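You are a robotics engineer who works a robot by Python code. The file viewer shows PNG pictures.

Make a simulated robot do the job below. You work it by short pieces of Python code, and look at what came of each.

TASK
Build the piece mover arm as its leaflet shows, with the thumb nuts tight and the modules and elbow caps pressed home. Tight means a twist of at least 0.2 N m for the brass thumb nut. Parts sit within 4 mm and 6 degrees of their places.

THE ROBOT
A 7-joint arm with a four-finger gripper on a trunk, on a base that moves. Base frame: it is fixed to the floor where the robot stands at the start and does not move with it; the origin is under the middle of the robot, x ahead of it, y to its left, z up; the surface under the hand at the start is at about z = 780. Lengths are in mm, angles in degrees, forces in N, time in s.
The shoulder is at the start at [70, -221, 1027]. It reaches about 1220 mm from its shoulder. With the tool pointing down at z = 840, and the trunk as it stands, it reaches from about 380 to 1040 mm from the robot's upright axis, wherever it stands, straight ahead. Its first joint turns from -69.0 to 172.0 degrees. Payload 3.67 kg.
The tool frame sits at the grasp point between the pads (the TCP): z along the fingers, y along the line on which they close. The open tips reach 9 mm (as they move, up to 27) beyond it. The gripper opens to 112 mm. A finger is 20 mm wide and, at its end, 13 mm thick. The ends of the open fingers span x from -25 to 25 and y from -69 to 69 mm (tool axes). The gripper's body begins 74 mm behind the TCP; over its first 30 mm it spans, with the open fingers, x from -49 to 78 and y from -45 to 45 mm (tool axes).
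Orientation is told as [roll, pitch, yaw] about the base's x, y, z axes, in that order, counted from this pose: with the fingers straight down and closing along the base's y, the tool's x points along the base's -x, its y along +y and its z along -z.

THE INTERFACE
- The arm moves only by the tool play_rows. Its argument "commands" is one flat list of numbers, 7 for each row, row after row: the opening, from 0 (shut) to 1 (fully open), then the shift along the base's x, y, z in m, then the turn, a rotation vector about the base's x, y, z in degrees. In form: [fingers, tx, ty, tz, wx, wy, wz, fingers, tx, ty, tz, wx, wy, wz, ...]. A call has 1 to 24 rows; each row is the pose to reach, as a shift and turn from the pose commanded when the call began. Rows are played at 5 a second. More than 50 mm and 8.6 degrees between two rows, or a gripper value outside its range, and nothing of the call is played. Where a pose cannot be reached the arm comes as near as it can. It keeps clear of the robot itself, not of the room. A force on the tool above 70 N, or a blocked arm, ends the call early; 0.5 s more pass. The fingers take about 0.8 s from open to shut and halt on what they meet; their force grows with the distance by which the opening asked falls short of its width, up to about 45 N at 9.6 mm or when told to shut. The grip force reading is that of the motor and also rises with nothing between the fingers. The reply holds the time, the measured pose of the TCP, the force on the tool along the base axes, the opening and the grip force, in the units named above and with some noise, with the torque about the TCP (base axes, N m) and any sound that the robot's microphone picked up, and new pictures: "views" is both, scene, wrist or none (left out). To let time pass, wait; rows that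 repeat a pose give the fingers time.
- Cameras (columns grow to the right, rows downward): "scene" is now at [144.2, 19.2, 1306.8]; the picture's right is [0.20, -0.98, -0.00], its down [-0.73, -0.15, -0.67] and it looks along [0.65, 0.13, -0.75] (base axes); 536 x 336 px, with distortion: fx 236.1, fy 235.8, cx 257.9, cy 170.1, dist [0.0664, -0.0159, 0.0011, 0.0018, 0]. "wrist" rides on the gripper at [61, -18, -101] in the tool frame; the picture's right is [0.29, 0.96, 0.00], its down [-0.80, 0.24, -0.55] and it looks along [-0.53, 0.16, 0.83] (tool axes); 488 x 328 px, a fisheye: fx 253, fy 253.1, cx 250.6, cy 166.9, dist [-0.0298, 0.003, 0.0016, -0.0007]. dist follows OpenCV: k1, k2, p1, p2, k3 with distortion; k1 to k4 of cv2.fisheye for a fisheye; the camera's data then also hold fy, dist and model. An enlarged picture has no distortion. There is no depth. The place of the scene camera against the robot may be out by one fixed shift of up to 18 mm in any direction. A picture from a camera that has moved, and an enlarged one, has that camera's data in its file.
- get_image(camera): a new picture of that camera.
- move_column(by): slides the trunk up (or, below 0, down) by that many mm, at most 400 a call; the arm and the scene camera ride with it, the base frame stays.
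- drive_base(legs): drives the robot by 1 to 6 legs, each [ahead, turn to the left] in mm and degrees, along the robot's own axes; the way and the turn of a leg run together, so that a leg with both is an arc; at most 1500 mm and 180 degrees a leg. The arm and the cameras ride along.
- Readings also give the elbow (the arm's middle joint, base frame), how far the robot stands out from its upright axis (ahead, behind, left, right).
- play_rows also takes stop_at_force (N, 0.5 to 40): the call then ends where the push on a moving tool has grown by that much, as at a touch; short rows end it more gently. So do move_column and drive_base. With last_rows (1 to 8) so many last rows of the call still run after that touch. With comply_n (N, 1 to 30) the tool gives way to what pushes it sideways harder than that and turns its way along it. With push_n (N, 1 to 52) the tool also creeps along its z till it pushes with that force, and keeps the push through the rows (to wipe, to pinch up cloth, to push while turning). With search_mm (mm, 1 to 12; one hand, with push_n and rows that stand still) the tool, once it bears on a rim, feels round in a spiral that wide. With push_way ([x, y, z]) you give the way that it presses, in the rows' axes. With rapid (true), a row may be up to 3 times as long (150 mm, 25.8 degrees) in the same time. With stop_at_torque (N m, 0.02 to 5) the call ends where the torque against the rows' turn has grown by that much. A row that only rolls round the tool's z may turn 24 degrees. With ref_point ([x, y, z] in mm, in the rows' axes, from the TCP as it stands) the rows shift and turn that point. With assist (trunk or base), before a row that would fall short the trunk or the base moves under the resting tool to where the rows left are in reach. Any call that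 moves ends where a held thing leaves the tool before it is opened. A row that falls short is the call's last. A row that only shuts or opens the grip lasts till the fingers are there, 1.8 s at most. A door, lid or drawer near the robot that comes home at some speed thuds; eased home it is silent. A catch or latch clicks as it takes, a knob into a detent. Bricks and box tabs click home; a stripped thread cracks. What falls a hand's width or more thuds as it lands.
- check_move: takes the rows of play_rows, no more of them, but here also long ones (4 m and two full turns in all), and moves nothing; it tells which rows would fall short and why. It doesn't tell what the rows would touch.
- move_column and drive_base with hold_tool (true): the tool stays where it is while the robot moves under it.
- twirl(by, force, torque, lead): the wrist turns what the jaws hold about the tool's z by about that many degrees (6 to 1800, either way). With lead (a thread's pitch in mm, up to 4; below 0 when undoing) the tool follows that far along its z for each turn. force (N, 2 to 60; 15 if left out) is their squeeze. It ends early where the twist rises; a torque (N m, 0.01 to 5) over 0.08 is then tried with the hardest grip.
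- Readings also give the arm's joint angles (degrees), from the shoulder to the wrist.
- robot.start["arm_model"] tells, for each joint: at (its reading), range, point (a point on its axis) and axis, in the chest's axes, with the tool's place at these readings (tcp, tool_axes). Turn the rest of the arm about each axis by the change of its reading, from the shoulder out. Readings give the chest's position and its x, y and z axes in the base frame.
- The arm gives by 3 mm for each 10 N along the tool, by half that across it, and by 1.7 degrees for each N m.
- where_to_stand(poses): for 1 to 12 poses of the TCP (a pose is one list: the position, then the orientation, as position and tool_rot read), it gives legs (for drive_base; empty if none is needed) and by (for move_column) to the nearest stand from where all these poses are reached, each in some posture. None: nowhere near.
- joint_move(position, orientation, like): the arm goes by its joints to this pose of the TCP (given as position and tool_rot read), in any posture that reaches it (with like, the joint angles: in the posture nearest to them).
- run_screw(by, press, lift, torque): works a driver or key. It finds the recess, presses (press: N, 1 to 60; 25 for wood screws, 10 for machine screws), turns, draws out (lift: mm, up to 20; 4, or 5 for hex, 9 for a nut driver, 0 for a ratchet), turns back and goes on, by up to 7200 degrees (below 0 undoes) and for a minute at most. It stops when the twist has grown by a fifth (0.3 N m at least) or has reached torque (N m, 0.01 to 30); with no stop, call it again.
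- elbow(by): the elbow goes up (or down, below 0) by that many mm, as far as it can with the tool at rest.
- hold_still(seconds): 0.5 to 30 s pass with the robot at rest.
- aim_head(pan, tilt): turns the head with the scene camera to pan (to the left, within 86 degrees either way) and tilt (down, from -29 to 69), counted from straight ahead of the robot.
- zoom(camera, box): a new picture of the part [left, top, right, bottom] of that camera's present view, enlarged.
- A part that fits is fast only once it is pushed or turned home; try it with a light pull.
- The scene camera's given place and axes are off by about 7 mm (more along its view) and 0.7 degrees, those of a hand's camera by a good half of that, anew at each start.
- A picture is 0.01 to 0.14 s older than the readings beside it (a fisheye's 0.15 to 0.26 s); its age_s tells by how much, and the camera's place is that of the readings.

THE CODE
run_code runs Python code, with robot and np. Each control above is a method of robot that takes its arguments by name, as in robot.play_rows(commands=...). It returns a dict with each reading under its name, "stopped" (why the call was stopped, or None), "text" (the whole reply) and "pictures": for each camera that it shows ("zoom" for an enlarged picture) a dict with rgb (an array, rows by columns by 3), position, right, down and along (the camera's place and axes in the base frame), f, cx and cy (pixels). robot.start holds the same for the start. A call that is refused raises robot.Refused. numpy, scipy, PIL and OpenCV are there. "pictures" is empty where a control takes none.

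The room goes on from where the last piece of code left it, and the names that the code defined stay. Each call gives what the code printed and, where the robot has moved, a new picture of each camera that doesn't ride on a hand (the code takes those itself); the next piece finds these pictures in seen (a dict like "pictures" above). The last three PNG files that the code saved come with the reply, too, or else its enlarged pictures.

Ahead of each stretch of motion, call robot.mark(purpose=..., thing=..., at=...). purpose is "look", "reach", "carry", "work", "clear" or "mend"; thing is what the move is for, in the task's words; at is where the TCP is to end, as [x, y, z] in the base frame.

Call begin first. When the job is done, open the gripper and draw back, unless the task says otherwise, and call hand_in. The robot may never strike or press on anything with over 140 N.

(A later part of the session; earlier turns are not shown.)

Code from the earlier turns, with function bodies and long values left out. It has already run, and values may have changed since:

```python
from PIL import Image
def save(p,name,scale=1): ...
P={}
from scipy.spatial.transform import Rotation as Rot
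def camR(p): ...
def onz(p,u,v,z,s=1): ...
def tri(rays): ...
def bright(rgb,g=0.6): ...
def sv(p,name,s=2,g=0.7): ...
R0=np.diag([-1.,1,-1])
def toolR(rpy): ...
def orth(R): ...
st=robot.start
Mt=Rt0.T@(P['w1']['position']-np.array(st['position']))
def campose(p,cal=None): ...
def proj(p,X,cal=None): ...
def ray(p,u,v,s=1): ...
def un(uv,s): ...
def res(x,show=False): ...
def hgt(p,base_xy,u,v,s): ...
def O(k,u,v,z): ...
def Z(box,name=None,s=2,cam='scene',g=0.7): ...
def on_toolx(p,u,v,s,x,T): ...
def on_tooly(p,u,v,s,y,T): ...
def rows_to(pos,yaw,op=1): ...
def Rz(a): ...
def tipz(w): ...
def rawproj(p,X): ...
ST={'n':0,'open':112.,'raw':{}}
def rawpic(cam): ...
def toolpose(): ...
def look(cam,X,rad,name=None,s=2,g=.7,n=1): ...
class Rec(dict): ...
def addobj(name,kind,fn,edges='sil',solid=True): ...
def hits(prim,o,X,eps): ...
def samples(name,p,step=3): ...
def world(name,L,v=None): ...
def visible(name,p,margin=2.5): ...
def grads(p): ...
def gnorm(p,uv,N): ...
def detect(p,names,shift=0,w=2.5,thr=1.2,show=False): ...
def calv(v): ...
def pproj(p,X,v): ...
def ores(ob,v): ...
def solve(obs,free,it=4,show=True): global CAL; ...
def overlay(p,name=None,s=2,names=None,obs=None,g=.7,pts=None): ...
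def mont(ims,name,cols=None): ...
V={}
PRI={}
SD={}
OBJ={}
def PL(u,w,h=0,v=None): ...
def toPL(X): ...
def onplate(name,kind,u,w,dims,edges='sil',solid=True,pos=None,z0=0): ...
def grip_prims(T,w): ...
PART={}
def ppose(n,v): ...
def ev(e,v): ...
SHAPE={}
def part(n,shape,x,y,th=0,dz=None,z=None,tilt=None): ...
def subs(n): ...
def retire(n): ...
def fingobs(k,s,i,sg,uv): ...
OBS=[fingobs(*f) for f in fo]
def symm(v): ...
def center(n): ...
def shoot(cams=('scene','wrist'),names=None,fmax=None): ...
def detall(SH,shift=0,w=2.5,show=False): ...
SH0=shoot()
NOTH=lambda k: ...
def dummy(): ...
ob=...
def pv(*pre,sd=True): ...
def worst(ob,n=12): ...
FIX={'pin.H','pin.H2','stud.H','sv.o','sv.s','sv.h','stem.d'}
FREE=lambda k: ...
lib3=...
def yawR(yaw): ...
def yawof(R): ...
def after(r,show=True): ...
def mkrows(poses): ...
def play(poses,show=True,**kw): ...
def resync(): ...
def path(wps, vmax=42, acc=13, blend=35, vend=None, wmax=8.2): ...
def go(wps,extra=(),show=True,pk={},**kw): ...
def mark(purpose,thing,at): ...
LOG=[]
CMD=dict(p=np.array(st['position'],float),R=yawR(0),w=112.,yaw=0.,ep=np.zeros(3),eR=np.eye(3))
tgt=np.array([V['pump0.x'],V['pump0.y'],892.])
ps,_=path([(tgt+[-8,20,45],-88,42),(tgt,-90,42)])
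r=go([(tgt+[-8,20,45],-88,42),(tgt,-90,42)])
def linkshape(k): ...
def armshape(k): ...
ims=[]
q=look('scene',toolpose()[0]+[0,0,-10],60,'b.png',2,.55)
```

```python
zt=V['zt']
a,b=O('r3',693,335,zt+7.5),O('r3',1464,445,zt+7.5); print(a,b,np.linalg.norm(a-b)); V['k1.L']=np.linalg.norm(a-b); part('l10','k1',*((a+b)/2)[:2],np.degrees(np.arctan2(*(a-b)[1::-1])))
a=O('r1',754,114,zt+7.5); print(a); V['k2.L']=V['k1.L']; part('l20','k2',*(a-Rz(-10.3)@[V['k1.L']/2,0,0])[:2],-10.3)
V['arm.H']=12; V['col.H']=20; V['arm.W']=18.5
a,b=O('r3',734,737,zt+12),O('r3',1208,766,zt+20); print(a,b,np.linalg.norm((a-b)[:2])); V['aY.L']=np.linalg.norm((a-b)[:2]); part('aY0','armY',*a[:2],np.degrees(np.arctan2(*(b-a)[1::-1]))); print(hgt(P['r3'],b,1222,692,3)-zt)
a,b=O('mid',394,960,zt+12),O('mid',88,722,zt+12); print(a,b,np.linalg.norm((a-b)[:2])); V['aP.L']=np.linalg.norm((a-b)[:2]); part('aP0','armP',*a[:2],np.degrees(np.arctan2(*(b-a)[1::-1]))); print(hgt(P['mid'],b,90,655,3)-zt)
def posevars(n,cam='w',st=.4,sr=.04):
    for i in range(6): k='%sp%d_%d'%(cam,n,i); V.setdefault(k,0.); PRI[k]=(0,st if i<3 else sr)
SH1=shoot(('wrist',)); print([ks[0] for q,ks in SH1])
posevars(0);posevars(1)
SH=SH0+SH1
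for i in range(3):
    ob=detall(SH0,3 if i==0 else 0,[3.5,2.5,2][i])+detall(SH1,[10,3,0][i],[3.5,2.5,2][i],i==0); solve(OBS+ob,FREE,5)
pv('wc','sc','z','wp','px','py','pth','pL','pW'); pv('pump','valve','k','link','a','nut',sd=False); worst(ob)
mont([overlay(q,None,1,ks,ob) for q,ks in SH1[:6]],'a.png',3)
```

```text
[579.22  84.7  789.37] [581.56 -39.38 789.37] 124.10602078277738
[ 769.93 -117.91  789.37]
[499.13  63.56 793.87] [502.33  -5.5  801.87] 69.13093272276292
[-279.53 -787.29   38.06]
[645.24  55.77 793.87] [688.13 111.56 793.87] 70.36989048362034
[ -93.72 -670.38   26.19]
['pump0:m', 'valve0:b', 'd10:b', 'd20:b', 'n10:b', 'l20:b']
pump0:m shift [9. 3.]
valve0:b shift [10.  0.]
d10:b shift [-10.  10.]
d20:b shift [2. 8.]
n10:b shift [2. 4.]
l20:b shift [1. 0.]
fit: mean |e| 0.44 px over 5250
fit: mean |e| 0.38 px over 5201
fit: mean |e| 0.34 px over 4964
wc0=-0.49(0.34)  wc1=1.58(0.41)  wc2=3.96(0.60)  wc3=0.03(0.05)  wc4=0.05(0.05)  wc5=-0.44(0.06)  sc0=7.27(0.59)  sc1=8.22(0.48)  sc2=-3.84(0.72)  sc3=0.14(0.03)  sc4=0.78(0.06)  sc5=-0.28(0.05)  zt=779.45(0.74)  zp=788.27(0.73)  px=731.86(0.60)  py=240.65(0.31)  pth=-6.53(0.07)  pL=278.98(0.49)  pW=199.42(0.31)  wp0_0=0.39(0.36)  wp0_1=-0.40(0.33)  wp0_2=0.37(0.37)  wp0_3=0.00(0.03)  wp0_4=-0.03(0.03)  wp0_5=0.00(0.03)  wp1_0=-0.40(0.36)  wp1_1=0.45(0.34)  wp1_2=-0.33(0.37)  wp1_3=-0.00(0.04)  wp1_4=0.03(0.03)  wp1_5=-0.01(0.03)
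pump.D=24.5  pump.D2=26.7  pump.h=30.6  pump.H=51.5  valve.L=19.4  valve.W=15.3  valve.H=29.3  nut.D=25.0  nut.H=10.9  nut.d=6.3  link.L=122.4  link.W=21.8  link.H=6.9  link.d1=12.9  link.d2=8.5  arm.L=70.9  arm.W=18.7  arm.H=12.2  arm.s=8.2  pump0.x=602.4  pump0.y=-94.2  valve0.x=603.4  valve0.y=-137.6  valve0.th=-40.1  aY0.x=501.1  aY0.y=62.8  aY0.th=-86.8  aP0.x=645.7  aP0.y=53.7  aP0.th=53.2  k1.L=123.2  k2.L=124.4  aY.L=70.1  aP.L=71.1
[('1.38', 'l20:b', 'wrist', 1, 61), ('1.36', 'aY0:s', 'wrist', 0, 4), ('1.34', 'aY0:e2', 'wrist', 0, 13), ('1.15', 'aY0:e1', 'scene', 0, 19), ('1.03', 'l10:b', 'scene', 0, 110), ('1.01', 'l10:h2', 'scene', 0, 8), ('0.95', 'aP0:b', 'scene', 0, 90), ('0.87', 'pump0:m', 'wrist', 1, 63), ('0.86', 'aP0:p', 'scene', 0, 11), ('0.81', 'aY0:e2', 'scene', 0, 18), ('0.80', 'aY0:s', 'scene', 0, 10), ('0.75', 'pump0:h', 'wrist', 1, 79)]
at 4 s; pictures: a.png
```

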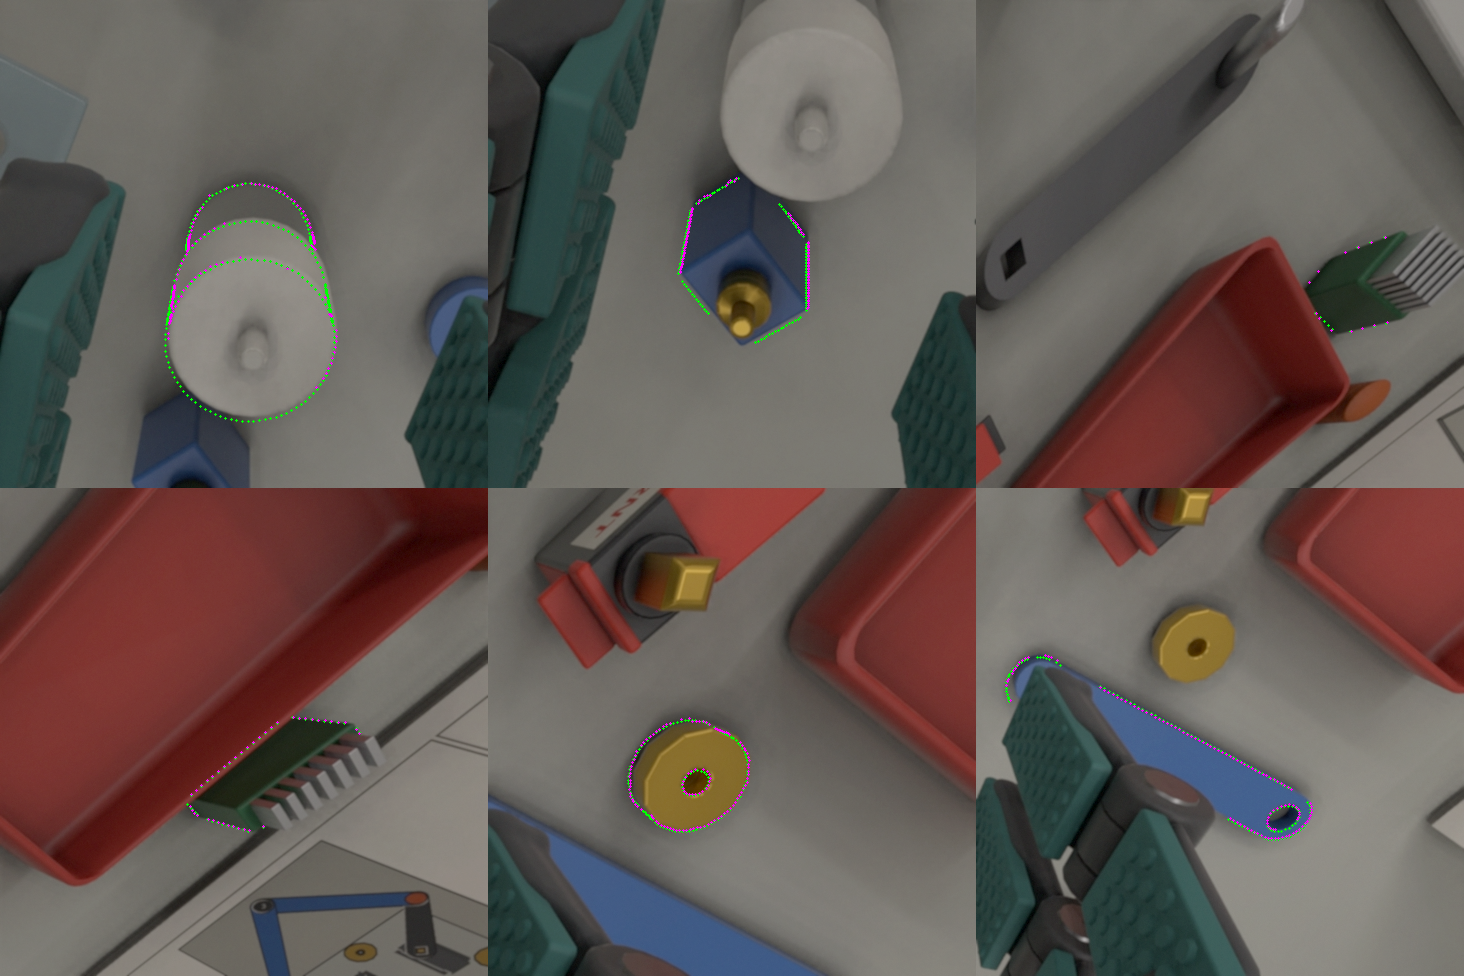

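```python
V.update({'link.W1':22,'link.W2':18,'arm.W1':20,'arm.W2':17})
def linkshape(k):
    return [('b','box',(0,0,0),(k+'.L',20,'link.H'),''),('e1','cyl',(lambda v:v[k+'.L']/2,0,0),('link.W1','link.H'),'sil half',False),('e2','cyl',(lambda v:-v[k+'.L']/2,0,0),('link.W2','link.H'),'sil half',False,180),
  ('h1','cyl',(lambda v:v[k+'.L']/2,0,0),('link.d1','link.H'),'top',False),('h2','cyl',(lambda v:-v[k+'.L']/2,0,0),('link.d2','link.H'),'top',False)]
def armshape(k): return [('b','box',(lambda v:v[k+'.L']/2,0,0),(k+'.L',17,'arm.H'),''),('e1','cyl',(k+'.L',0,0),('arm.W2','arm.H'),'sil half',False),('e2','cyl',(0,0,0),('arm.W1','arm.H'),'sil half',False,180),('s','box',(0,0,0),('arm.s','arm.s','arm.H'),'top',False)]
SHAPE['k1']=linkshape('k1');SHAPE['k2']=linkshape('k2')
SHAPE['armP']=armshape('aP')+[('p','cyl',('aP.L',0,'arm.H'),('pin.D',lambda v:v['pin.H']-v['arm.H']),'side')]
SHAPE['armY']=armshape('aY')+[('c','cyl',('aY.L',0,'arm.H'),('col.D',lambda v:v['col.H']-v['arm.H']),'sil'),('p','cyl',('aY.L',0,'col.H'),('pin.D',lambda v:v['pin.H2']-v['col.H']),'side')]
V['pin.H']=26;V['pin.H2']=34
for n in('l10','l20','aY0','aP0'): part(n,PART[n]['shape'],V[n+'.x'],V[n+'.y'],V[n+'.th'])
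SH1=[s for s in SH1 if s[1][0][:2] not in('d1','d2')]
SH0=[(q,[k for k in ks if OBJ[k]['edges']]) for q,ks in SH0]; SH1=[(q,[k for k in ks if OBJ[k]['edges']]) for q,ks in SH1]
for i in range(3):
    ob=detall(SH0+SH1,0,[4,3,2][i]); solve(OBS+ob,FREE,5)
pv('wc','sc','z','wp','px','py','pth','pL','pW'); pv('pump','valve','k','link','a','nut','col',sd=False); worst(ob,8)
OB0=[o for o in ob if o['p']['pose']==0]; OB1=[o for o in ob if o['p']['pose']==1]
def move_to(p,yaw=None,w=None):
    # aim so that the measured pose ends at p
    o,R=toolpose(); e=o-CMD['p']; return (np.array(p,float)-e,yaw,w)
tgt=np.array([V['pump0.x'],V['pump0.y'],V['zt']+25+26.7]); print(tgt)
mark('reach','pump module',tgt)
o,R=toolpose(); e=o-CMD['p']; e[2]*=.5
r=go([(tgt-e+[0,0,30],None,38),(tgt-e,None,36)],extra=[0])
print(toolpose()[0])
a=look('scene',tgt-[0,0,25],45);b=look('wrist',tgt-[0,0,15],45)
mont([overlay(a,None,1.5,subs('pump0')),overlay(b,None,1.5,subs('pump0'))],'a.png')
```

```text
fit: mean |e| 0.32 px over 4604
fit: mean |e| 0.29 px over 4580
fit: mean |e| 0.24 px over 4474
wc0=-0.45(0.34)  wc1=1.38(0.41)  wc2=3.78(0.60)  wc3=-0.08(0.05)  wc4=0.05(0.06)  wc5=-0.38(0.06)  sc0=7.41(0.59)  sc1=8.95(0.50)  sc2=-4.19(0.72)  sc3=0.22(0.03)  sc4=0.78(0.06)  sc5=-0.28(0.05)  zt=779.30(0.74)  zp=788.26(0.73)  px=732.67(0.62)  py=240.71(0.31)  pth=-6.51(0.07)  pL=279.70(0.51)  pW=199.68(0.31)  wp0_0=0.34(0.36)  wp0_1=-0.38(0.34)  wp0_2=0.37(0.37)  wp0_3=0.03(0.04)  wp0_4=-0.03(0.03)  wp0_5=-0.05(0.03)  wp1_0=-0.36(0.36)  wp1_1=0.42(0.34)  wp1_2=-0.33(0.37)  wp1_3=-0.03(0.04)  wp1_4=0.03(0.03)  wp1_5=0.04(0.03)
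pump.D=24.6  pump.D2=27.1  pump.h=30.9  pump.H=51.4  valve.L=19.2  valve.W=15.4  valve.H=29.4  nut.D=25.0  nut.H=11.0  nut.d=6.2  link.L=122.4  link.W=21.8  link.H=7.9  link.d1=12.9  link.d2=8.6  arm.L=70.9  arm.W=18.7  arm.H=12.0  arm.s=8.1  col.D=16.7  col.H=20.3  pump0.x=602.8  pump0.y=-94.6  valve0.x=603.6  valve0.y=-137.9  valve0.th=-39.8  aY0.x=500.1  aY0.y=62.4  aY0.th=-85.6  aP0.x=647.4  aP0.y=55.0  aP0.th=53.1  k1.L=125.1  k2.L=122.5  aY.L=70.0  aP.L=70.1  link.W1=22.4  link.W2=17.5  arm.W1=21.8  arm.W2=17.7
[('0.80', 'n10:b', 'wrist', 1, 88), ('0.75', 'pump0:h', 'wrist', 1, 90), ('0.63', 'sA0:b', 'wrist', 0, 143), ('0.63', 'n10:b', 'scene', 0, 57), ('0.59', 'n10:h', 'wrist', 1, 18), ('0.58', 'pump0:m', 'wrist', 1, 60), ('0.56', 'n30:h', 'wrist', 0, 12), ('0.56', 'd10:b', 'scene', 0, 38)]
[602.85 -94.62 831.  ]
t 5.7 pos [600.7, -95.4, 831.7] rot [0.0, 0.1, -90.1] F [0.6, -0.4, 0.3] Tq [0.0, 0.02, -0.03] open 24.8 gf 45.1 j7 -14.8 chestz 1028.3 | None ["joints allow a turn about the tool's z of: [230.0, -160.0]"]
   rows 6 err [-0.38 -0.1  -0.13] [ 0.08 -0.03 -0.26]
[602.83 -94.35 831.88]
at 6 s; pictures: scene, a.png
```

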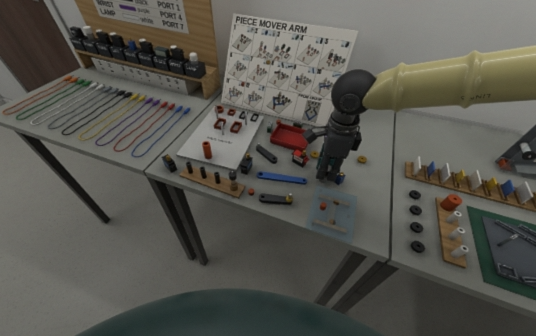

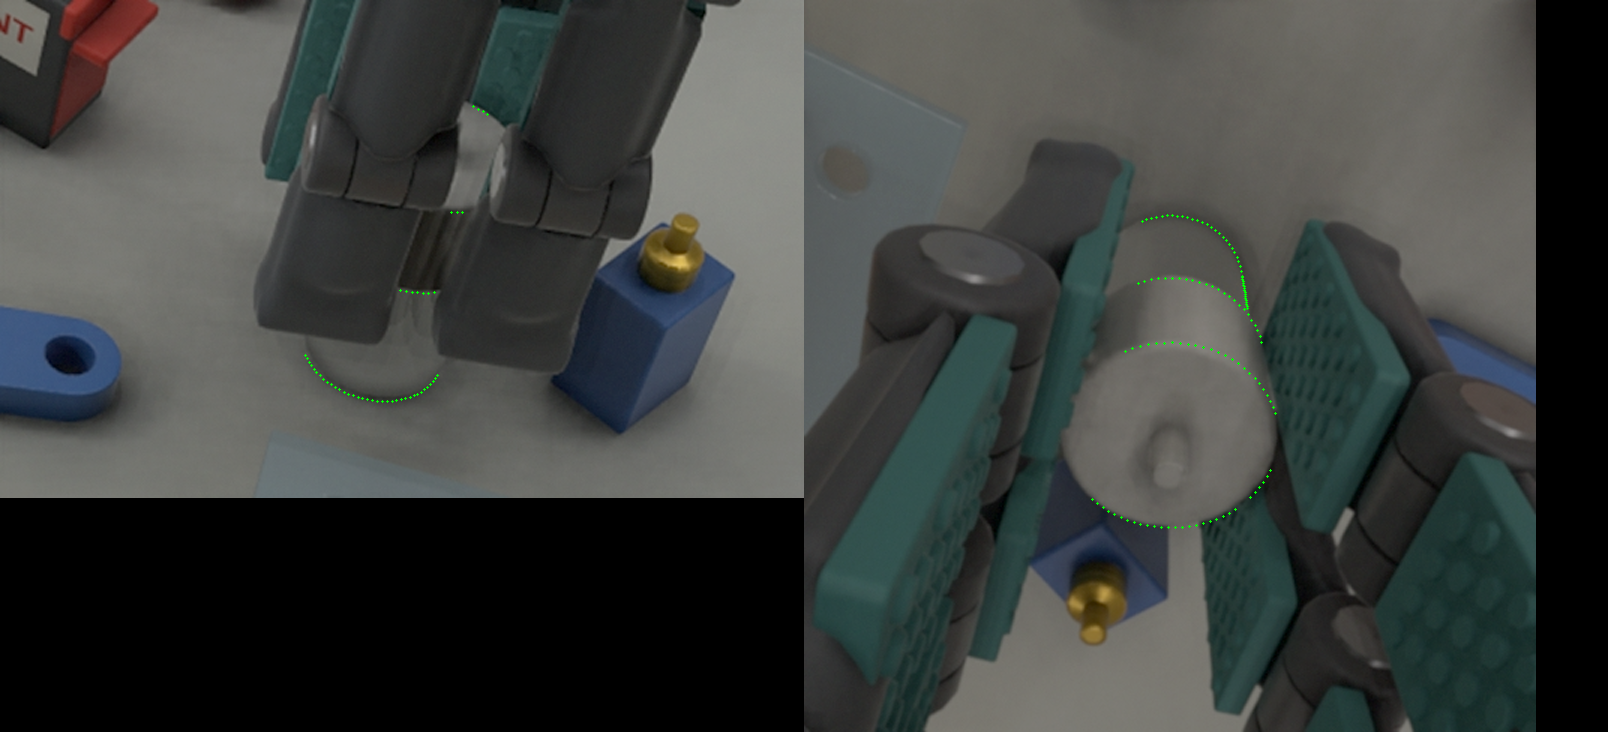

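```python
def copy_part(src,dst,**kw):
    o,R=ppose(src,V); retire(src); part(dst,PART[src]['shape'],o[0],o[1],V[src+'.th'],**kw)
def intool(n,T=None):
    T=T or toolpose(); o,R=ppose(n,V); return T[1].T@(o-T[0]),T[1].T@R
def place_held(n,shape,H,T=None,tilt=True):
    T=T or toolpose(); o=T[0]+T[1]@H[0]; R=T[1]@H[1]; th=np.degrees(np.arctan2(R[1,0],R[0,0])); rv=Rot.from_matrix(R@Rz(th).T).as_rotvec(degrees=True)
    part(n,shape,o[0],o[1],th,z=o[2],tilt=(rv[0],rv[1])); PRI[n+'.rx']=(rv[0],.7); PRI[n+'.ry']=(rv[1],.7); PRI[n+'.z']=(o[2],.7)
    for k,x in zip('xy',o): PRI[n+'.'+k]=(x,2)
ALL=OB0+OB1
def update(names=None,cams=('scene','wrist'),shift=6,show=True,keep=True):
    global ALL
    n=ST['n']; posevars(n); S=shoot(cams,names)
    for i in range(3):
        ob=detall(S,[shift,0,0][i],[4,3,2][i]); ob=[o for o in ob if i<2 or np.abs(ores(o,V)*o['sig']).mean()<1.2]; solve(OBS+ALL+ob,FREE,4,show=(i==2))
    if keep: ALL=ALL+ob
    if show: pv('wc','sc','z','wp%d_'%n,'px','py','pth'); worst(ob,6)
    return S,ob
def showS(S,ob,name='a.png',s=1,n=6,cols=3): mont([overlay(q,None,s,ks,ob) for q,ks in S[:n]],name,cols)
copy_part('pump0','pump1')
S,ob=update(['pump1','valve0','n10','l20','l10'],('wrist',),3)
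HP=intool('pump1'); print('in tool',HP[0]); retire('pump1')
print('lamp shelf',onz(P['grip'],1405,612,V['zt'],3),onz(P['grip'],1555,480,V['zt'],3))
o,R=toolpose(); s=PL(V['ps.u'],V['ps.v']); tgt=s+[0,0,14+8+HP[0][2]]; print(tgt)
mark('carry','pump module',s+[0,0,HP[0][2]])
r=go([(CMD['p']+[0,0,95],-91,0),(np.r_[tgt[:2],935],-96.5,0),(tgt,-96.5,0)],pk=dict(blend=45))
place_held('pump2','pump',HP)
a=look('scene',s+[0,0,20],45);b=look('wrist',s+[0,0,20],70)
mont([overlay(a,None,1.5),overlay(b,None,1.5)],'a.png')
```

```text
fit: mean |e| 0.27 px over 4836
wc0=-0.33(0.33)  wc1=1.35(0.39)  wc2=3.81(0.59)  wc3=-0.04(0.05)  wc4=0.01(0.05)  wc5=-0.37(0.06)  sc0=6.75(0.56)  sc1=8.95(0.47)  sc2=-3.47(0.64)  sc3=0.24(0.03)  sc4=0.81(0.05)  sc5=-0.26(0.05)  zt=780.03(0.70)  zp=788.93(0.70)  px=732.10(0.55)  py=240.58(0.30)  pth=-6.53(0.07)  wp2_0=0.21(0.28)  wp2_1=0.12(0.26)  wp2_2=0.40(0.29)  wp2_3=0.04(0.03)  wp2_4=-0.03(0.03)  wp2_5=-0.04(0.03)
[('0.74', 'pump1:h', 'wrist', 2, 63), ('0.73', 'n10:b', 'wrist', 2, 98), ('0.52', 'pump1:m', 'wrist', 2, 55), ('0.30', 'n10:h', 'wrist', 2, 25), ('0.15', 'l20:e1', 'wrist', 2, 31), ('0.13', 'l20:h1', 'wrist', 2, 32)]
in tool [ 0.01  0.02 51.85]
lamp shelf [932.79 373.48 780.03] [1040.09  347.26  780.03]
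[855.48 294.95 862.78]
t 7.6 pos [637.3, -43.9, 927.1] rot [-0.1, 0.1, -91.7] F [-0.3, -0.2, 0.2] Tq [0.08, 0.04, 0.01] open 0.0 gf 35.4 j7 -16.5 chestz 1025.4 | stopped in row 8: the held thing left the tool; the commanded pose is now the measured one ["joints allow a turn about the tool's z of: [220.0, -160.0]", 'stopped in row 8: the held thing left the tool; the commanded pose is now the measured one']
Traceback (most recent call last):
  File "code21", line 28, in <module>
    mont([overlay(a,None,1.5),overlay(b,None,1.5)],'a.png')
                              ~~~~~~~^^^^^^^^^^^^
TypeError: 'NoneType' object is not subscriptable
at 8 s; pictures: scene, 145_zoom.png, 146_zoom.png, 150_zoom.png
```

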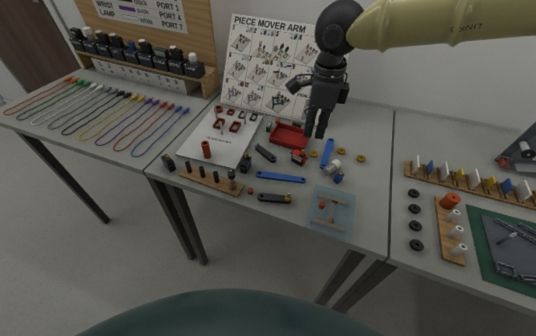

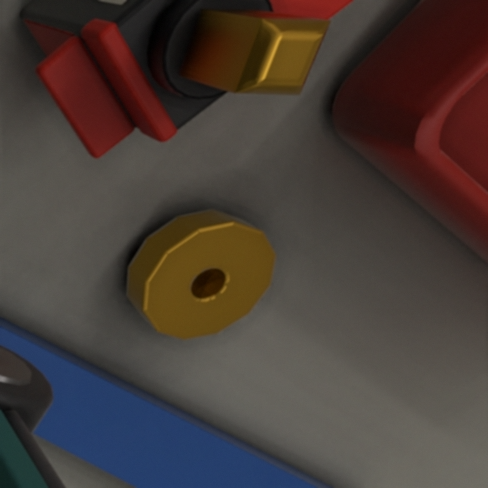

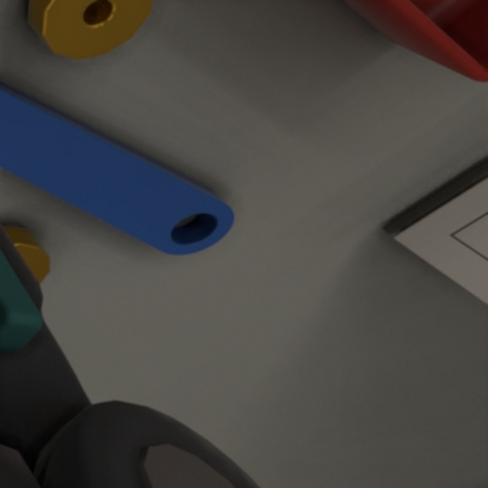

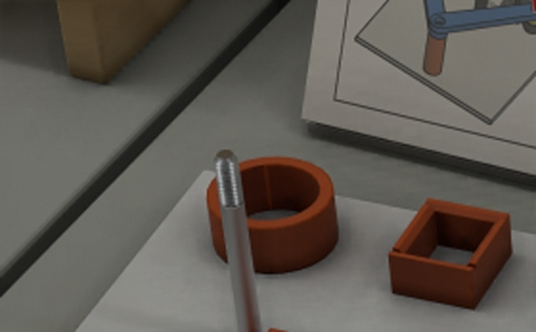

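```python
retire('pump2')
print(LOG[-1]['text'])
a=look('scene',[630,-120,790],70); overlay(a,'a.png',2)
q=Z([100,0,400,300],None,cam='wrist')|{'T':toolpose(),'open':ST['open']}; sv(q,'b.png',2)
c=look('scene',toolpose()[0],60,'c.png',1.5,.55)
```

```text
t: 7.6
position: [637.3, -43.9, 927.1]
tool_rot: [-0.1, 0.1, -91.7]
contact_force: [-0.3, -0.2, 0.2]
wrist_torque: [0.08, 0.04, 0.01]
opening: 0.0
gripper_force: 35.4
joint angles: [123.2, 32.6, 65.0, 113.8, 113.8, 74.7, -16.5]
elbow: [461.2, -477.4, 1262.5]
joints allow a turn about the tool's z of: [220.0, -160.0]
trunk travel left (down, up): [-473.0, 367.0]
robot x, y, heading: [-3.3, 1.4, -0.0]
stands out: [694.0, 280.0, 300.0, 566.0]
chest position: [2.2, -3.1, 1025.4]
chest axes: [[1.0, -0.0002, -0.001], [0.0002, 1.0, 0.003], [0.001, -0.003, 1.0]]
head pan, tilt: [11.6, 48.3]
stopped in row 8: the held thing left the tool; the commanded pose is now the measured one
at 8 s; pictures: a.png, b.png, c.png
```

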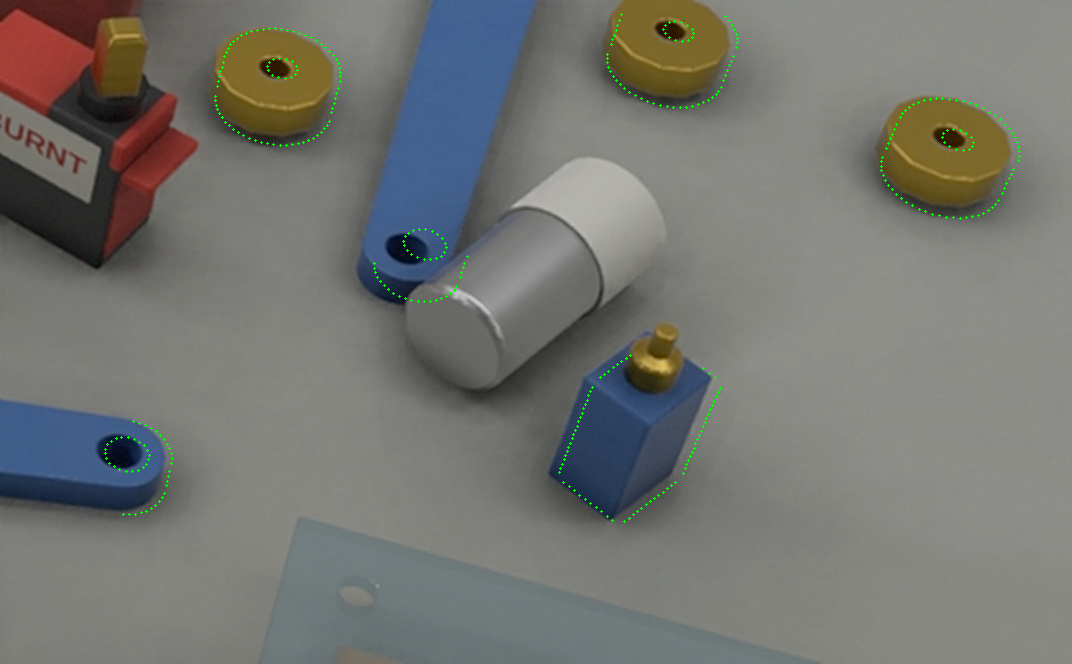

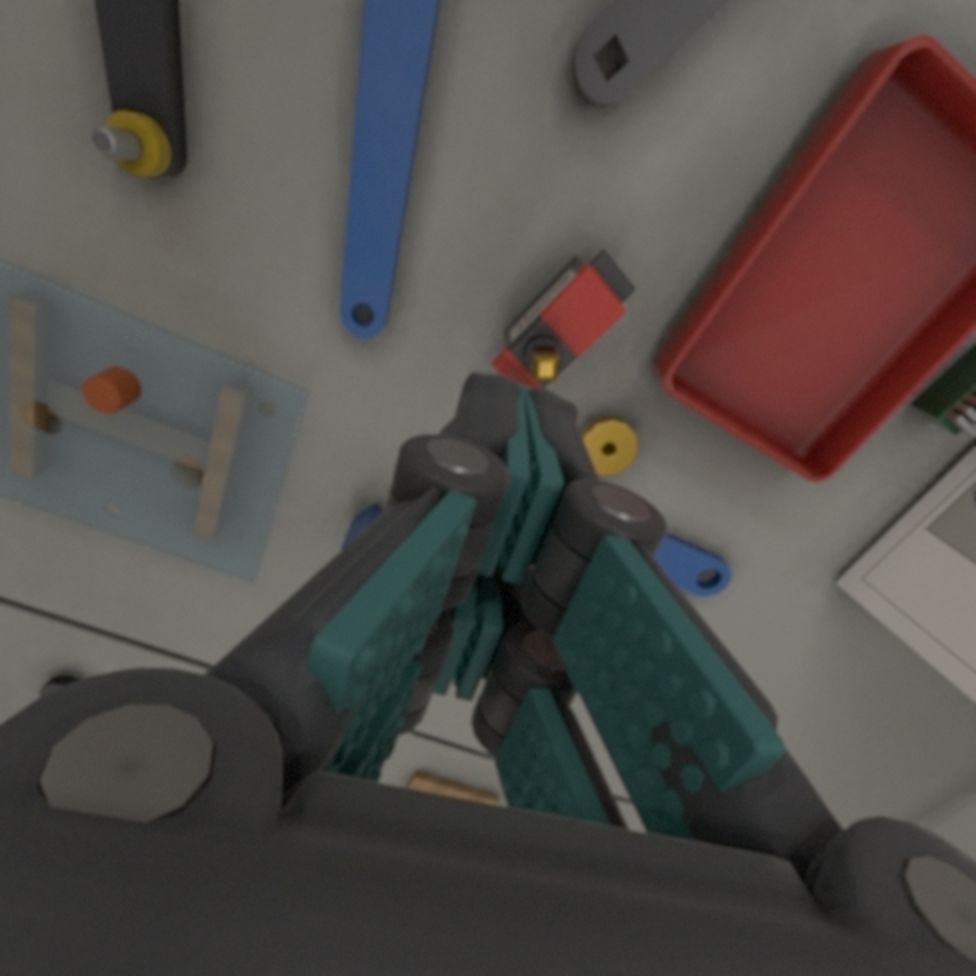

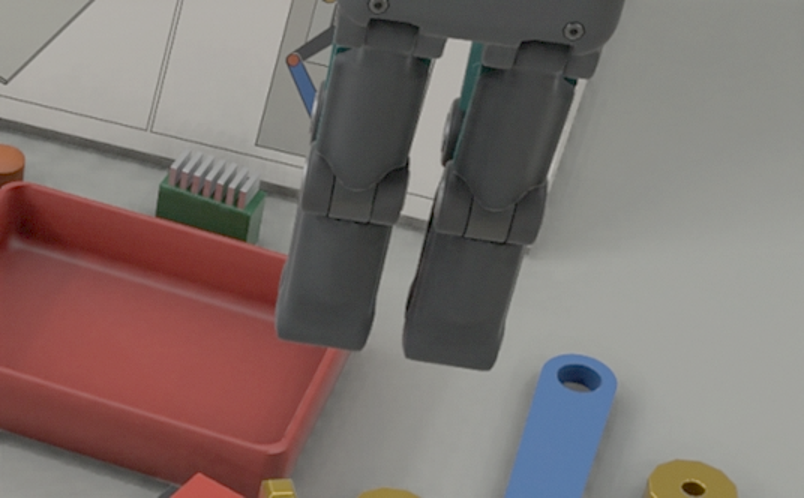

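```python
ST['raw']={}
print(rawpic('scene')['position'],rawpic('scene')['along'].tolist(),toolpose()[0],CMD)
a=look('scene',[630,-120,790],60); print(a['position'],a['along'].tolist(),a['age_s'])
V.update({'pump3.x':612.,'pump3.y':-100.,'pump3.az':-35.,'pump3.el':2.,'pump3.z':792.4})
def lying(v):
    R=Rz(v['pump3.az'])@Rot.from_euler('y',90-v['pump3.el'],degrees=True).as_matrix(); return np.array([v['pump3.x'],v['pump3.y'],v['pump3.z']]),R
addobj('pump3:m','cyl',lambda v:(*lying(v),np.array([v['pump.D'],v['pump.D'],v['pump.h']])),'sil notop')
addobj('pump3:h','cyl',lambda v:(lying(v)[0]+lying(v)[1][:,2]*v['pump.h'],lying(v)[1],np.array([v['pump.D2'],v['pump.D2'],v['pump.H']-v['pump.h']])),'sil')
overlay(a,'a.png',2)
b=look('wrist',[630,-110,790],50,'b.png',1.5)
```

```text
[ 145.2   15.6 1305.3] [0.6511, 0.1359, -0.7468] [636.86 -43.77 927.67] {'p': array([636.86, -43.77, 927.67]), 'R': array([[ 0.03,  1.  , -0.  ],
       [ 1.  , -0.03,  0.  ],
       [ 0.  , -0.  , -1.  ]]), 'w': np.float64(0.0), 'yaw': np.float64(-96.5), 'ep': array([0., 0., 0.]), 'eR': array([[1., 0., 0.],
       [0., 1., 0.],
       [0., 0., 1.]])}
[ 145.2   15.6 1305.3] [0.6511, 0.1359, -0.7468] 0.104
at 8 s; pictures: a.png, b.png
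```

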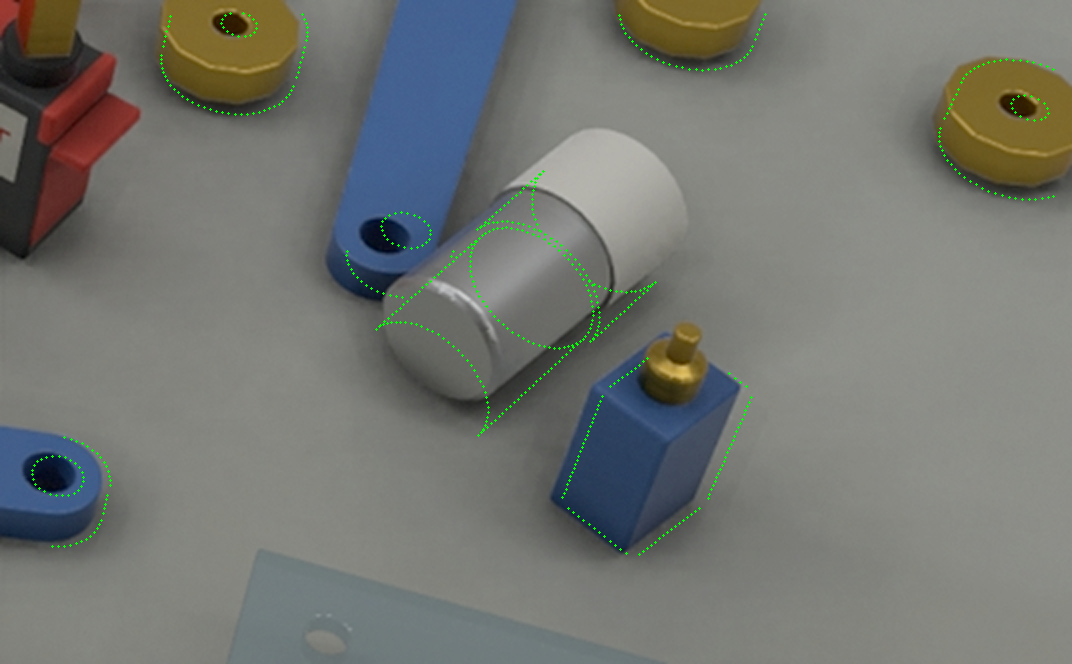

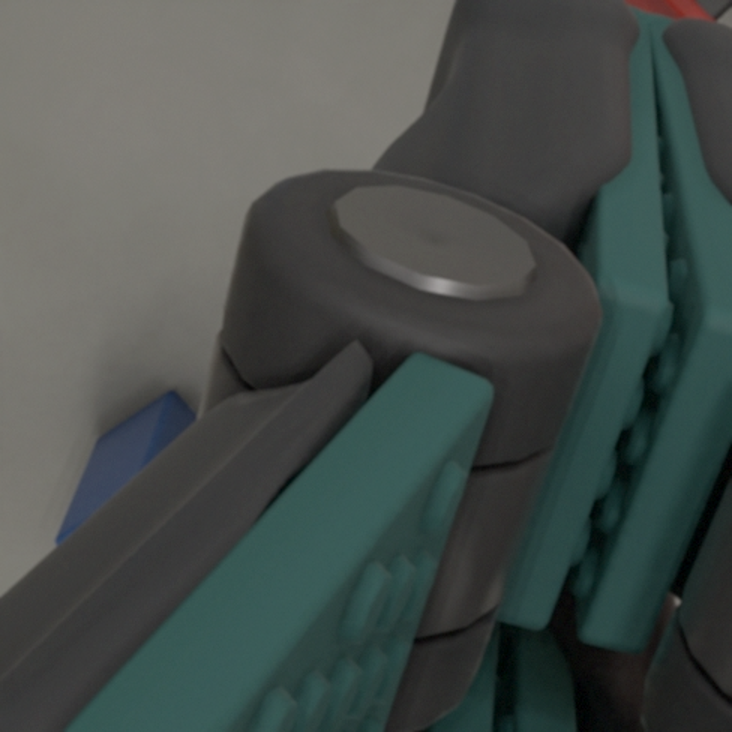

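```python
OBJ['pump3:m']['edges']='side';OBJ['pump3:h']['edges']='side'
V.update({'pump3.x':619.,'pump3.y':-102.,'pump3.az':-25.})
def local(names,cams,shift=8,st=2,sr=.2,extra=(),show=True):
    n=ST['n']
    for c in cams: posevars(n,c[0],st,sr)
    S=shoot(cams,names); fr=lambda k:k.startswith('wp%d_'%n) or k.startswith('sp%d_'%n) or any(k.startswith(e) for e in extra) and FREE(k)
    for i in range(3):
        ob=detall(S,[shift,0,0][i],[4,3,2][i]); solve(ob,fr,4,show=(i==2 and show))
    if show: pv('wp%d_'%n,'sp%d_'%n,*extra); worst(ob,6)
    return S,ob
S,ob=local(['n20','n30','n10','valve0','l10','c20','sp10','sp30','ssL','ps','post','aY0','aP0'],('scene','wrist'))
print([(ks[0],q['cam']) for q,ks in S])
for X in ([640,-100,790],[730,240,800]):
    for cam in('scene','wrist'):
        q=[q for q,ks in S if q['cam']==cam][0]; print(cam,(pproj(q,np.array(X,float),V)-proj(q,X))*np.linalg.norm(X-q['position'])/q['f'])
dummy()
```

```text
fit: mean |e| 0.58 px over 914
sp3_0=0.98(0.19)  sp3_1=3.32(0.21)  sp3_2=-1.54(0.12)  sp3_3=0.25(0.02)  sp3_4=-0.03(0.01)  sp3_5=0.01(0.01)  wp3_0=-0.70(0.74)  wp3_1=-1.62(0.53)  wp3_2=-0.81(0.29)  wp3_3=-0.37(0.13)  wp3_4=0.10(0.14)  wp3_5=-0.12(0.07)
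[('2.98', 'aY0:e1', 'scene', 3, 11), ('2.34', 'aY0:p', 'scene', 3, 5), ('1.65', 'valve0:b', 'scene', 3, 20), ('1.41', 'aY0:c', 'scene', 3, 22), ('1.35', 'aY0:e1', 'wrist', 3, 13), ('1.21', 'n20:b', 'scene', 3, 37)]
[('n20:b', 'scene'), ('n30:b', 'scene'), ('n10:b', 'scene'), ('valve0:b', 'scene'), ('l10:e1', 'scene'), ('c20:b', 'scene'), ('sp10:b', 'scene'), ('sp30:b', 'scene'), ('ssL', 'scene'), ('ps', 'scene'), ('post', 'scene'), ('aY0:e1', 'scene'), ('aP0:e1', 'scene'), ('n10:b', 'wrist'), ('aY0:e1', 'wrist')]
scene [-1.11 -0.31]
wrist [0.35 0.01]
scene [-0.32  0.55]
wrist [10.37 -4.04]
at 8 s; pictures: z.png
```

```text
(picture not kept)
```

```python
mark('mend','pump module',CMD['p'])
r=after(robot.hold_still(seconds=1.0)); print(r['chest position'],rawpic('scene')['position'],toolpose()[0]-CMD['p'])
S,ob=local(['n20','n30','n10','valve0','l10','c20','sp10','sp30','ssL','ps','post','aP0'],('scene',))
a=look('scene',[635,-112,790],45,n=3)
c=look('scene',[640,-95,790],45)
for i in range(4):
    ob=detect(a,['pump3:m','pump3:h'],[10,0,0,0][i],[8,5,3,2][i]); solve(ob+[dict(fn=lambda v:np.array([(v['pump3.z']-v['zt']-12.3)/.2,(v['pump3.el']-2.3)/.5]))],['pump3.y','pump3.az','pump3.z','pump3.el'])
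pv('pump3'); 
o,R=lying(V); th=np.linspace(0,6.28,40)
ring=lambda s,r:[o+R@[r*np.cos(t),r*np.sin(t),s] for t in th]
overlay(a,'a.png',2,['pump3:m','pump3:h','valve0:b','l20:e2','l20:h2'],ob,pts=ring(0,12.3)+ring(V['pump.h'],13.5)+ring(V['pump.H'],13.5))
```

```text
t 8.6 pos [636.5, -41.1, 927.8] rot [-0.1, -0.1, -91.6] F [-0.5, 0.2, 0.5] Tq [-0.02, -0.02, -0.01] open 0.0 gf 35.5 j7 -16.6 chestz 1025.7 | None ['mean force: [-0.07, 0.05, -0.24]']
[-0.3, -0.7, 1025.7] [ 144.1   18.9 1305.3] [0.19 2.82 0.47]
fit: mean |e| 0.23 px over 933
sp4_0=-0.54(0.18)  sp4_1=0.02(0.20)  sp4_2=0.12(0.08)  sp4_3=-0.00(0.02)  sp4_4=0.03(0.01)  sp4_5=-0.02(0.01)
[('0.72', 'n10:b', 'scene', 4, 54), ('0.48', 'n20:b', 'scene', 4, 54), ('0.46', 'n30:b', 'scene', 4, 58), ('0.45', 'n30:h', 'scene', 4, 12), ('0.43', 'n20:h', 'scene', 4, 12), ('0.40', 'n10:h', 'scene', 4, 13)]
fit: mean |e| 3.37 px over 80
fit: mean |e| 2.16 px over 59
fit: mean |e| 1.58 px over 49
fit: mean |e| 1.01 px over 33
pump3.y=-103.45(0.08)  pump3.az=-24.07(0.16)  pump3.el=2.27(0.50)  pump3.z=792.33(0.20)
at 9 s; pictures: scene, a.png
```

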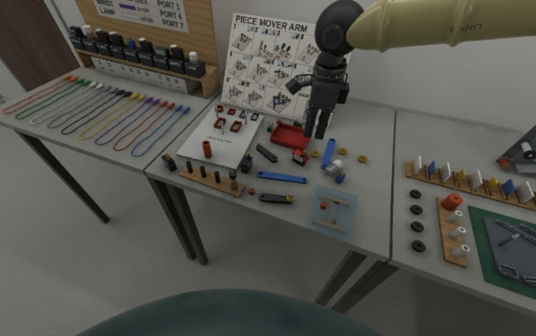

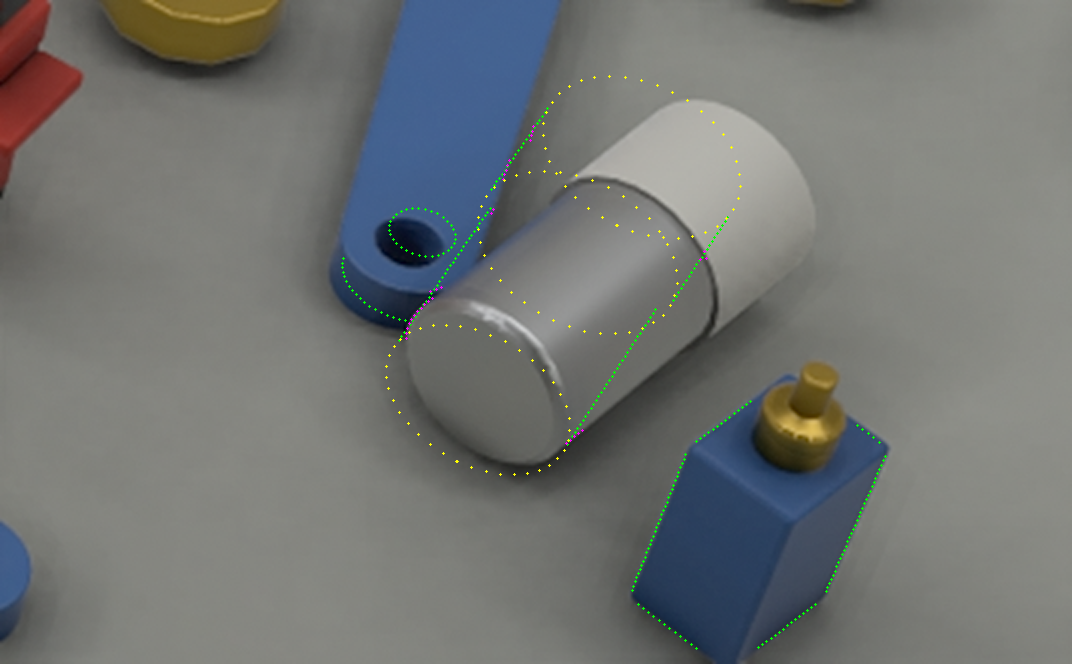

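```python
pts={'hb':[(553,200),(598,176),(660,203),(705,255),(718,305)],'ht':[(697,100),(760,120),(805,175),(815,220)],'b':[(405,335),(420,395),(465,445),(520,464)]}
def ringfn(v):
    o,R=lying(v); out=[]; th=np.linspace(0,2*np.pi,720)
    for k,(s,r) in {'hb':(v['pump.h'],13.5),'ht':(v['pump.H'],13.3),'b':(.5,11.8)}.items():
        uv=proj(a,o+np.c_[r*np.cos(th),r*np.sin(th),np.full(720,s)]@R.T); c=uv.mean(0)
        for q in pts[k]:
            q=un(q,2); d=np.linalg.norm(uv-q,axis=1); i=d.argmin(); t=uv[(i+1)%719]-uv[i-1]; n=np.array([t[1],-t[0]])/np.linalg.norm(t); out.append((uv[i]-q)@n/3)
    return np.array(out)
pr=dict(fn=lambda v:np.array([(v['pump3.z']-v['zt']-12.3)/.2,(v['pump3.el']-1.5)/1]))
V['pump3.az']=-38
solve([dict(fn=ringfn),pr],lambda k:k.startswith('pump3'),12); pv('pump3'); print(ringfn(V)*3)
ob=detect(a,['pump3:m','pump3:h'],0,2.5); solve(ob+[dict(fn=ringfn),pr],lambda k:k.startswith('pump3'),5); pv('pump3')
o,R=lying(V)
overlay(a,'a.png',1.5,['pump3:m','pump3:h'],ob,pts=ring(0,12.3)+ring(V['pump.h'],13.5)+ring(V['pump.H'],13.5))
print(onz(a,410,241,V['zt']+7.9,2),V['l20.x'],V['l20.y'],V['l20.th'],V['k2.L'])
pv('n10','n20','n30','valve0','l10',sd=False)
```

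```text
fit: mean |e| 0.00 px over 0
pump3.x=622.01(0.74)  pump3.y=-103.68(0.64)  pump3.az=-38.99(1.63)  pump3.el=2.19(0.88)  pump3.z=792.34(0.20)
[ 0.7  -0.04  0.54 -0.15  0.06 -1.21 -2.76 -1.51  0.41 -1.21 -1.04 -1.3  -1.55]
fit: mean |e| 0.37 px over 114
pump3.x=621.79(0.39)  pump3.y=-104.02(0.28)  pump3.az=-37.62(0.33)  pump3.el=2.21(0.76)  pump3.z=792.37(0.20)
[649.88 -95.68 787.93] 711.849658532913 -108.01283216887589 -10.225910353267025 122.03331393507533
valve0.x=603.3  valve0.y=-137.2  valve0.th=-39.9  n10.x=695.5  n10.y=-65.8  n20.x=725.1  n20.y=-150.2  n30.x=703.0  n30.y=-207.3  l10.x=581.3  l10.y=21.8  l10.th=91.2
at 9 s; pictures: a.png
```

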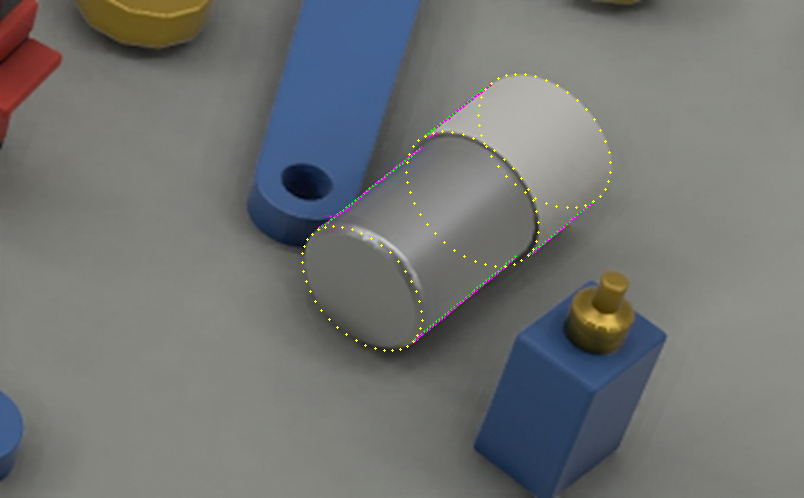

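```python
lib4=r'''
def path(wps,vmax=40,acc=12,blend=35,wmax=8.2,dec=.55):
    y0=yawof(CMD['R']); y0+=360*round((CMD['yaw']-y0)/360); K=[np.r_[CMD['p'],0,0,0,CMD['w']]]; yend=y0
    for p,y,w in wps:
        if y is None: rv=K[-1][3:6]
        elif np.ndim(y)==0:
            Rn=CMD['eR'].T@yawR(y); rv=Rot.from_matrix(Rn@CMD['R'].T).as_rotvec(degrees=True); yend=y
            if abs(y-y0)>170 and (rv[2]*(y-y0)<0): rv=rv*(1-360/np.linalg.norm(rv))
        else: rv=Rot.from_matrix(CMD['eR'].T@y@CMD['R'].T).as_rotvec(degrees=True); yend=y0+(yawof(y)-y0+180)%360-180
        K.append(np.r_[p,rv,K[-1][6] if w is None else w])
    K=np.array(K); ln=lambda d:np.maximum(np.linalg.norm(d[...,:3],axis=-1),np.linalg.norm(d[...,3:6],axis=-1)*vmax/wmax); pts=[K[0]]
    for i in range(1,len(K)-1):
        la,lb=np.linalg.norm((K[i]-K[i-1])[:3]),np.linalg.norm((K[i+1]-K[i])[:3]); bl=blend[i-1] if np.ndim(blend) else blend
        a=K[i]+(K[i-1]-K[i])*min(.5 if i>1 else .8,bl/max(la,1e-6)); b=K[i]+(K[i+1]-K[i])*min(.5 if i<len(K)-2 else .8,bl/max(lb,1e-6))
        pts+=list(np.linspace(pts[-1],a,60)[1:])+[(1-t)**2*a+2*t*(1-t)*K[i]+t*t*b for t in np.linspace(0,1,40)[1:]]
    pts+=list(np.linspace(pts[-1],K[-1],60)[1:]); pts=np.array(pts); ds=ln(np.diff(pts,axis=0)); keep=np.r_[True,ds>1e-7]; pts=pts[keep]; ds=ds[ds>1e-7]; s=np.r_[0,np.cumsum(ds)]
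    d=np.diff(pts[:,:3],axis=0)/ds[:,None]; kap=np.r_[0,np.linalg.norm(np.diff(d,axis=0),axis=1)/(.5*(ds[1:]+ds[:-1])),0]
    v=np.minimum(vmax,np.sqrt(1.3*acc/np.maximum(kap,1e-6))); v=np.maximum(v,min(6,vmax)); v[0]=min(v[0],acc*.3); v[-1]=min(v[-1],acc*.08)
    for i in range(len(ds)): v[i+1]=min(v[i+1],np.sqrt(v[i]**2+2*acc*ds[i]))
    for i in range(len(ds)-1,-1,-1): v[i]=min(v[i],np.sqrt(v[i+1]**2+2*acc*dec*ds[i]))
    t=np.r_[0,np.cumsum(2*ds/(v[1:]+v[:-1]))]; n=int(np.ceil(t[-1])); Q=np.array([np.interp(np.arange(1,n+1)/n*t[-1],t,pts[:,j]) for j in range(7)]).T
    return [(q[:3],Rot.from_rotvec(q[3:6],degrees=True).as_matrix()@CMD['R'],q[6]) for q in Q],yend
def go(wps,extra=(),show=True,pk={},dry=False,**kw):
    for alt in({},{'vmax':47,'acc':16,'wmax':8.5}):
        poses,y=path(wps,**{**pk,**alt}); poses+=[(poses[-1][0],poses[-1][1],poses[-1][2] if w is None else w) for w in extra]
        if len(poses)<=24: break
    if dry: return poses
    N=len(poses)
    while poses:
        k=min(24,len(poses))
        r=play(poses[:k],show,**kw); poses=poses[k:]
        if r['stopped']: break
    CMD['yaw']=y if not r['stopped'] else yawof(CMD['R'])+360*round((y-yawof(CMD['R']))/360)
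    if not r['stopped'] and not kw and show:
        o,R=toolpose(); print('   rows',N,'at',o,'err',o-CMD['p'],Rot.from_matrix(R@CMD['R'].T).as_rotvec(degrees=True),'chest',r['chest position'])
    return r
def chk(poses):
    k=max(1,-(-len(poses)//24)); print(robot.check_move(commands=mkrows(poses[::-1][::k][::-1]))['text'])
'''
exec(lib4); open('lib4.py','w').write(lib4)
CMD['yaw']=-91.6
az=V['pump3.az']; A=Rz(az)[:,0]; al=np.radians(52); zz=np.array([0,0,1.])
zt_=-A*np.sin(al)-zz*np.cos(al); xt_=-A*np.cos(al)+zz*np.sin(al); Rp=np.c_[xt_,np.cross(zt_,xt_),zt_]
o,Rl=lying(V); corner=np.r_[(o+A*41.5)[:2],V['zt']+5.5]; Gp=corner-Rp@[-25,0,26.7]; print(Gp)
Hp=(Rp.T@(o-Gp),Rp.T@Rl); print(Hp)
s=PL(V['ps.u'],V['ps.v']); Rpump=Rz(V['pth']+90); Rd=Rpump@Hp[1].T; Gd=s-Rd@Hp[0]; print(Gd,Rd)
pre=Gp-Rp[:,2]*48
ps=go([(pre+[0,0,25],Rp,36),(pre,Rp,34)],dry=True); print(len(ps)); 
sl=lambda R1,R2,t:Rot.from_rotvec(t*Rot.from_matrix(R2@R1.T).as_rotvec()).as_matrix()@R1
print(np.degrees(Rot.from_matrix(Rd@Rp.T).magnitude()))
chk(ps[::2]+[(Gp,Rp,30),(Gp+[0,0,70],Rp,0)]+[(Gp+[0,0,90]+(Gd-Gp)*t,sl(Rp,Rd,t),0) for t in(.25,.5,.75,1)]+[(Gd,Rd,0)])
```

```text
[ 659.14 -132.8   821.67]
(array([ 5.94, -0.  , 55.19]), array([[-0.81, -0.  , -0.58],
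       [-0.  ,  1.  ,  0.  ],
       [ 0.58,  0.  , -0.81]]))
[852.36 267.67 837.18] [[-0.09 -0.99  0.07]
 [-0.81  0.11  0.58]
 [-0.58  0.   -0.81]]
14
138.49121566682572
would fall short: row 13, 14 (row 13: joint 7 at its end (1 is at the shoulder); short by 97.0 mm and 35.0 degrees; another posture of the arm reaches the last pose; with assist the robot looks for a place from which the rows are in reach)
at 9 s; pictures: scene
```

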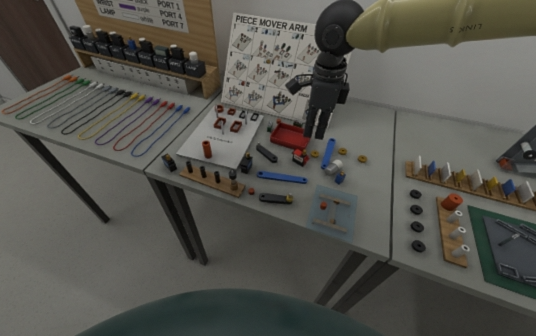

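```python
dv=PL(V['ps.u'],V['ps.v'])-PL(V['stL.u'],V['stL.v']); yd=np.degrees(np.arctan2(dv[1],dv[0])); print(yd,np.linalg.norm(dv))
Rpump=Rz(yd); Rd=Rpump@Hp[1].T; Gd=s-Rd@Hp[0]; print(Gd,Rd,np.degrees(Rot.from_matrix(Rd@Rp.T).magnitude()))
rows=ps[::2]+[(Gp,Rp,30),(Gp+[0,0,70],Rp,0)]+[(Gp+[0,0,90]+(Gd-Gp)*t,sl(Rp,Rd,t),0) for t in(.25,.5,.75,1)]+[(Gd,Rd,0)]
txt=robot.check_move(commands=mkrows(rows))['text']; print(txt)
if txt.startswith('every'):
    mark('mend','pump module',Gp)
    r=go([(pre+[0,0,25],Rp,36),(pre,Rp,34)],extra=[None]*2)
    o,R=lying(V); b=look('wrist',o+A*25,50)
    overlay(b,'a.png',1.5,pts=ring(0,12.3)+ring(V['pump.h'],13.5)+ring(V['pump.H'],13.5))
```

```text
9.988934980854966 46.15256962793054
[828.44 290.19 837.18] [[-0.8  -0.17  0.58]
 [-0.14  0.98  0.1 ]
 [-0.58  0.   -0.81]] 97.50512358391244
every row is in reach
t 12.0 pos [689.0, -153.1, 851.9] rot [0.0, 51.8, -37.6] F [0.2, -0.9, -0.4] Tq [0.0, -0.02, -0.01] open 33.8 gf 0.0 j7 -100.6 chestz 1025.7 | None ['mean force: [0.19, 0.12, -0.13]', "joints allow a turn about the tool's z of: [290.0, -80.0]"]
   rows 16 at [ 688.49 -152.3   851.7 ] err [-0.61  3.6   0.48] [-0.11 -0.19 -0.09] chest [-0.2, -1.0, 1025.7]
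at 12 s; pictures: scene, a.png
```

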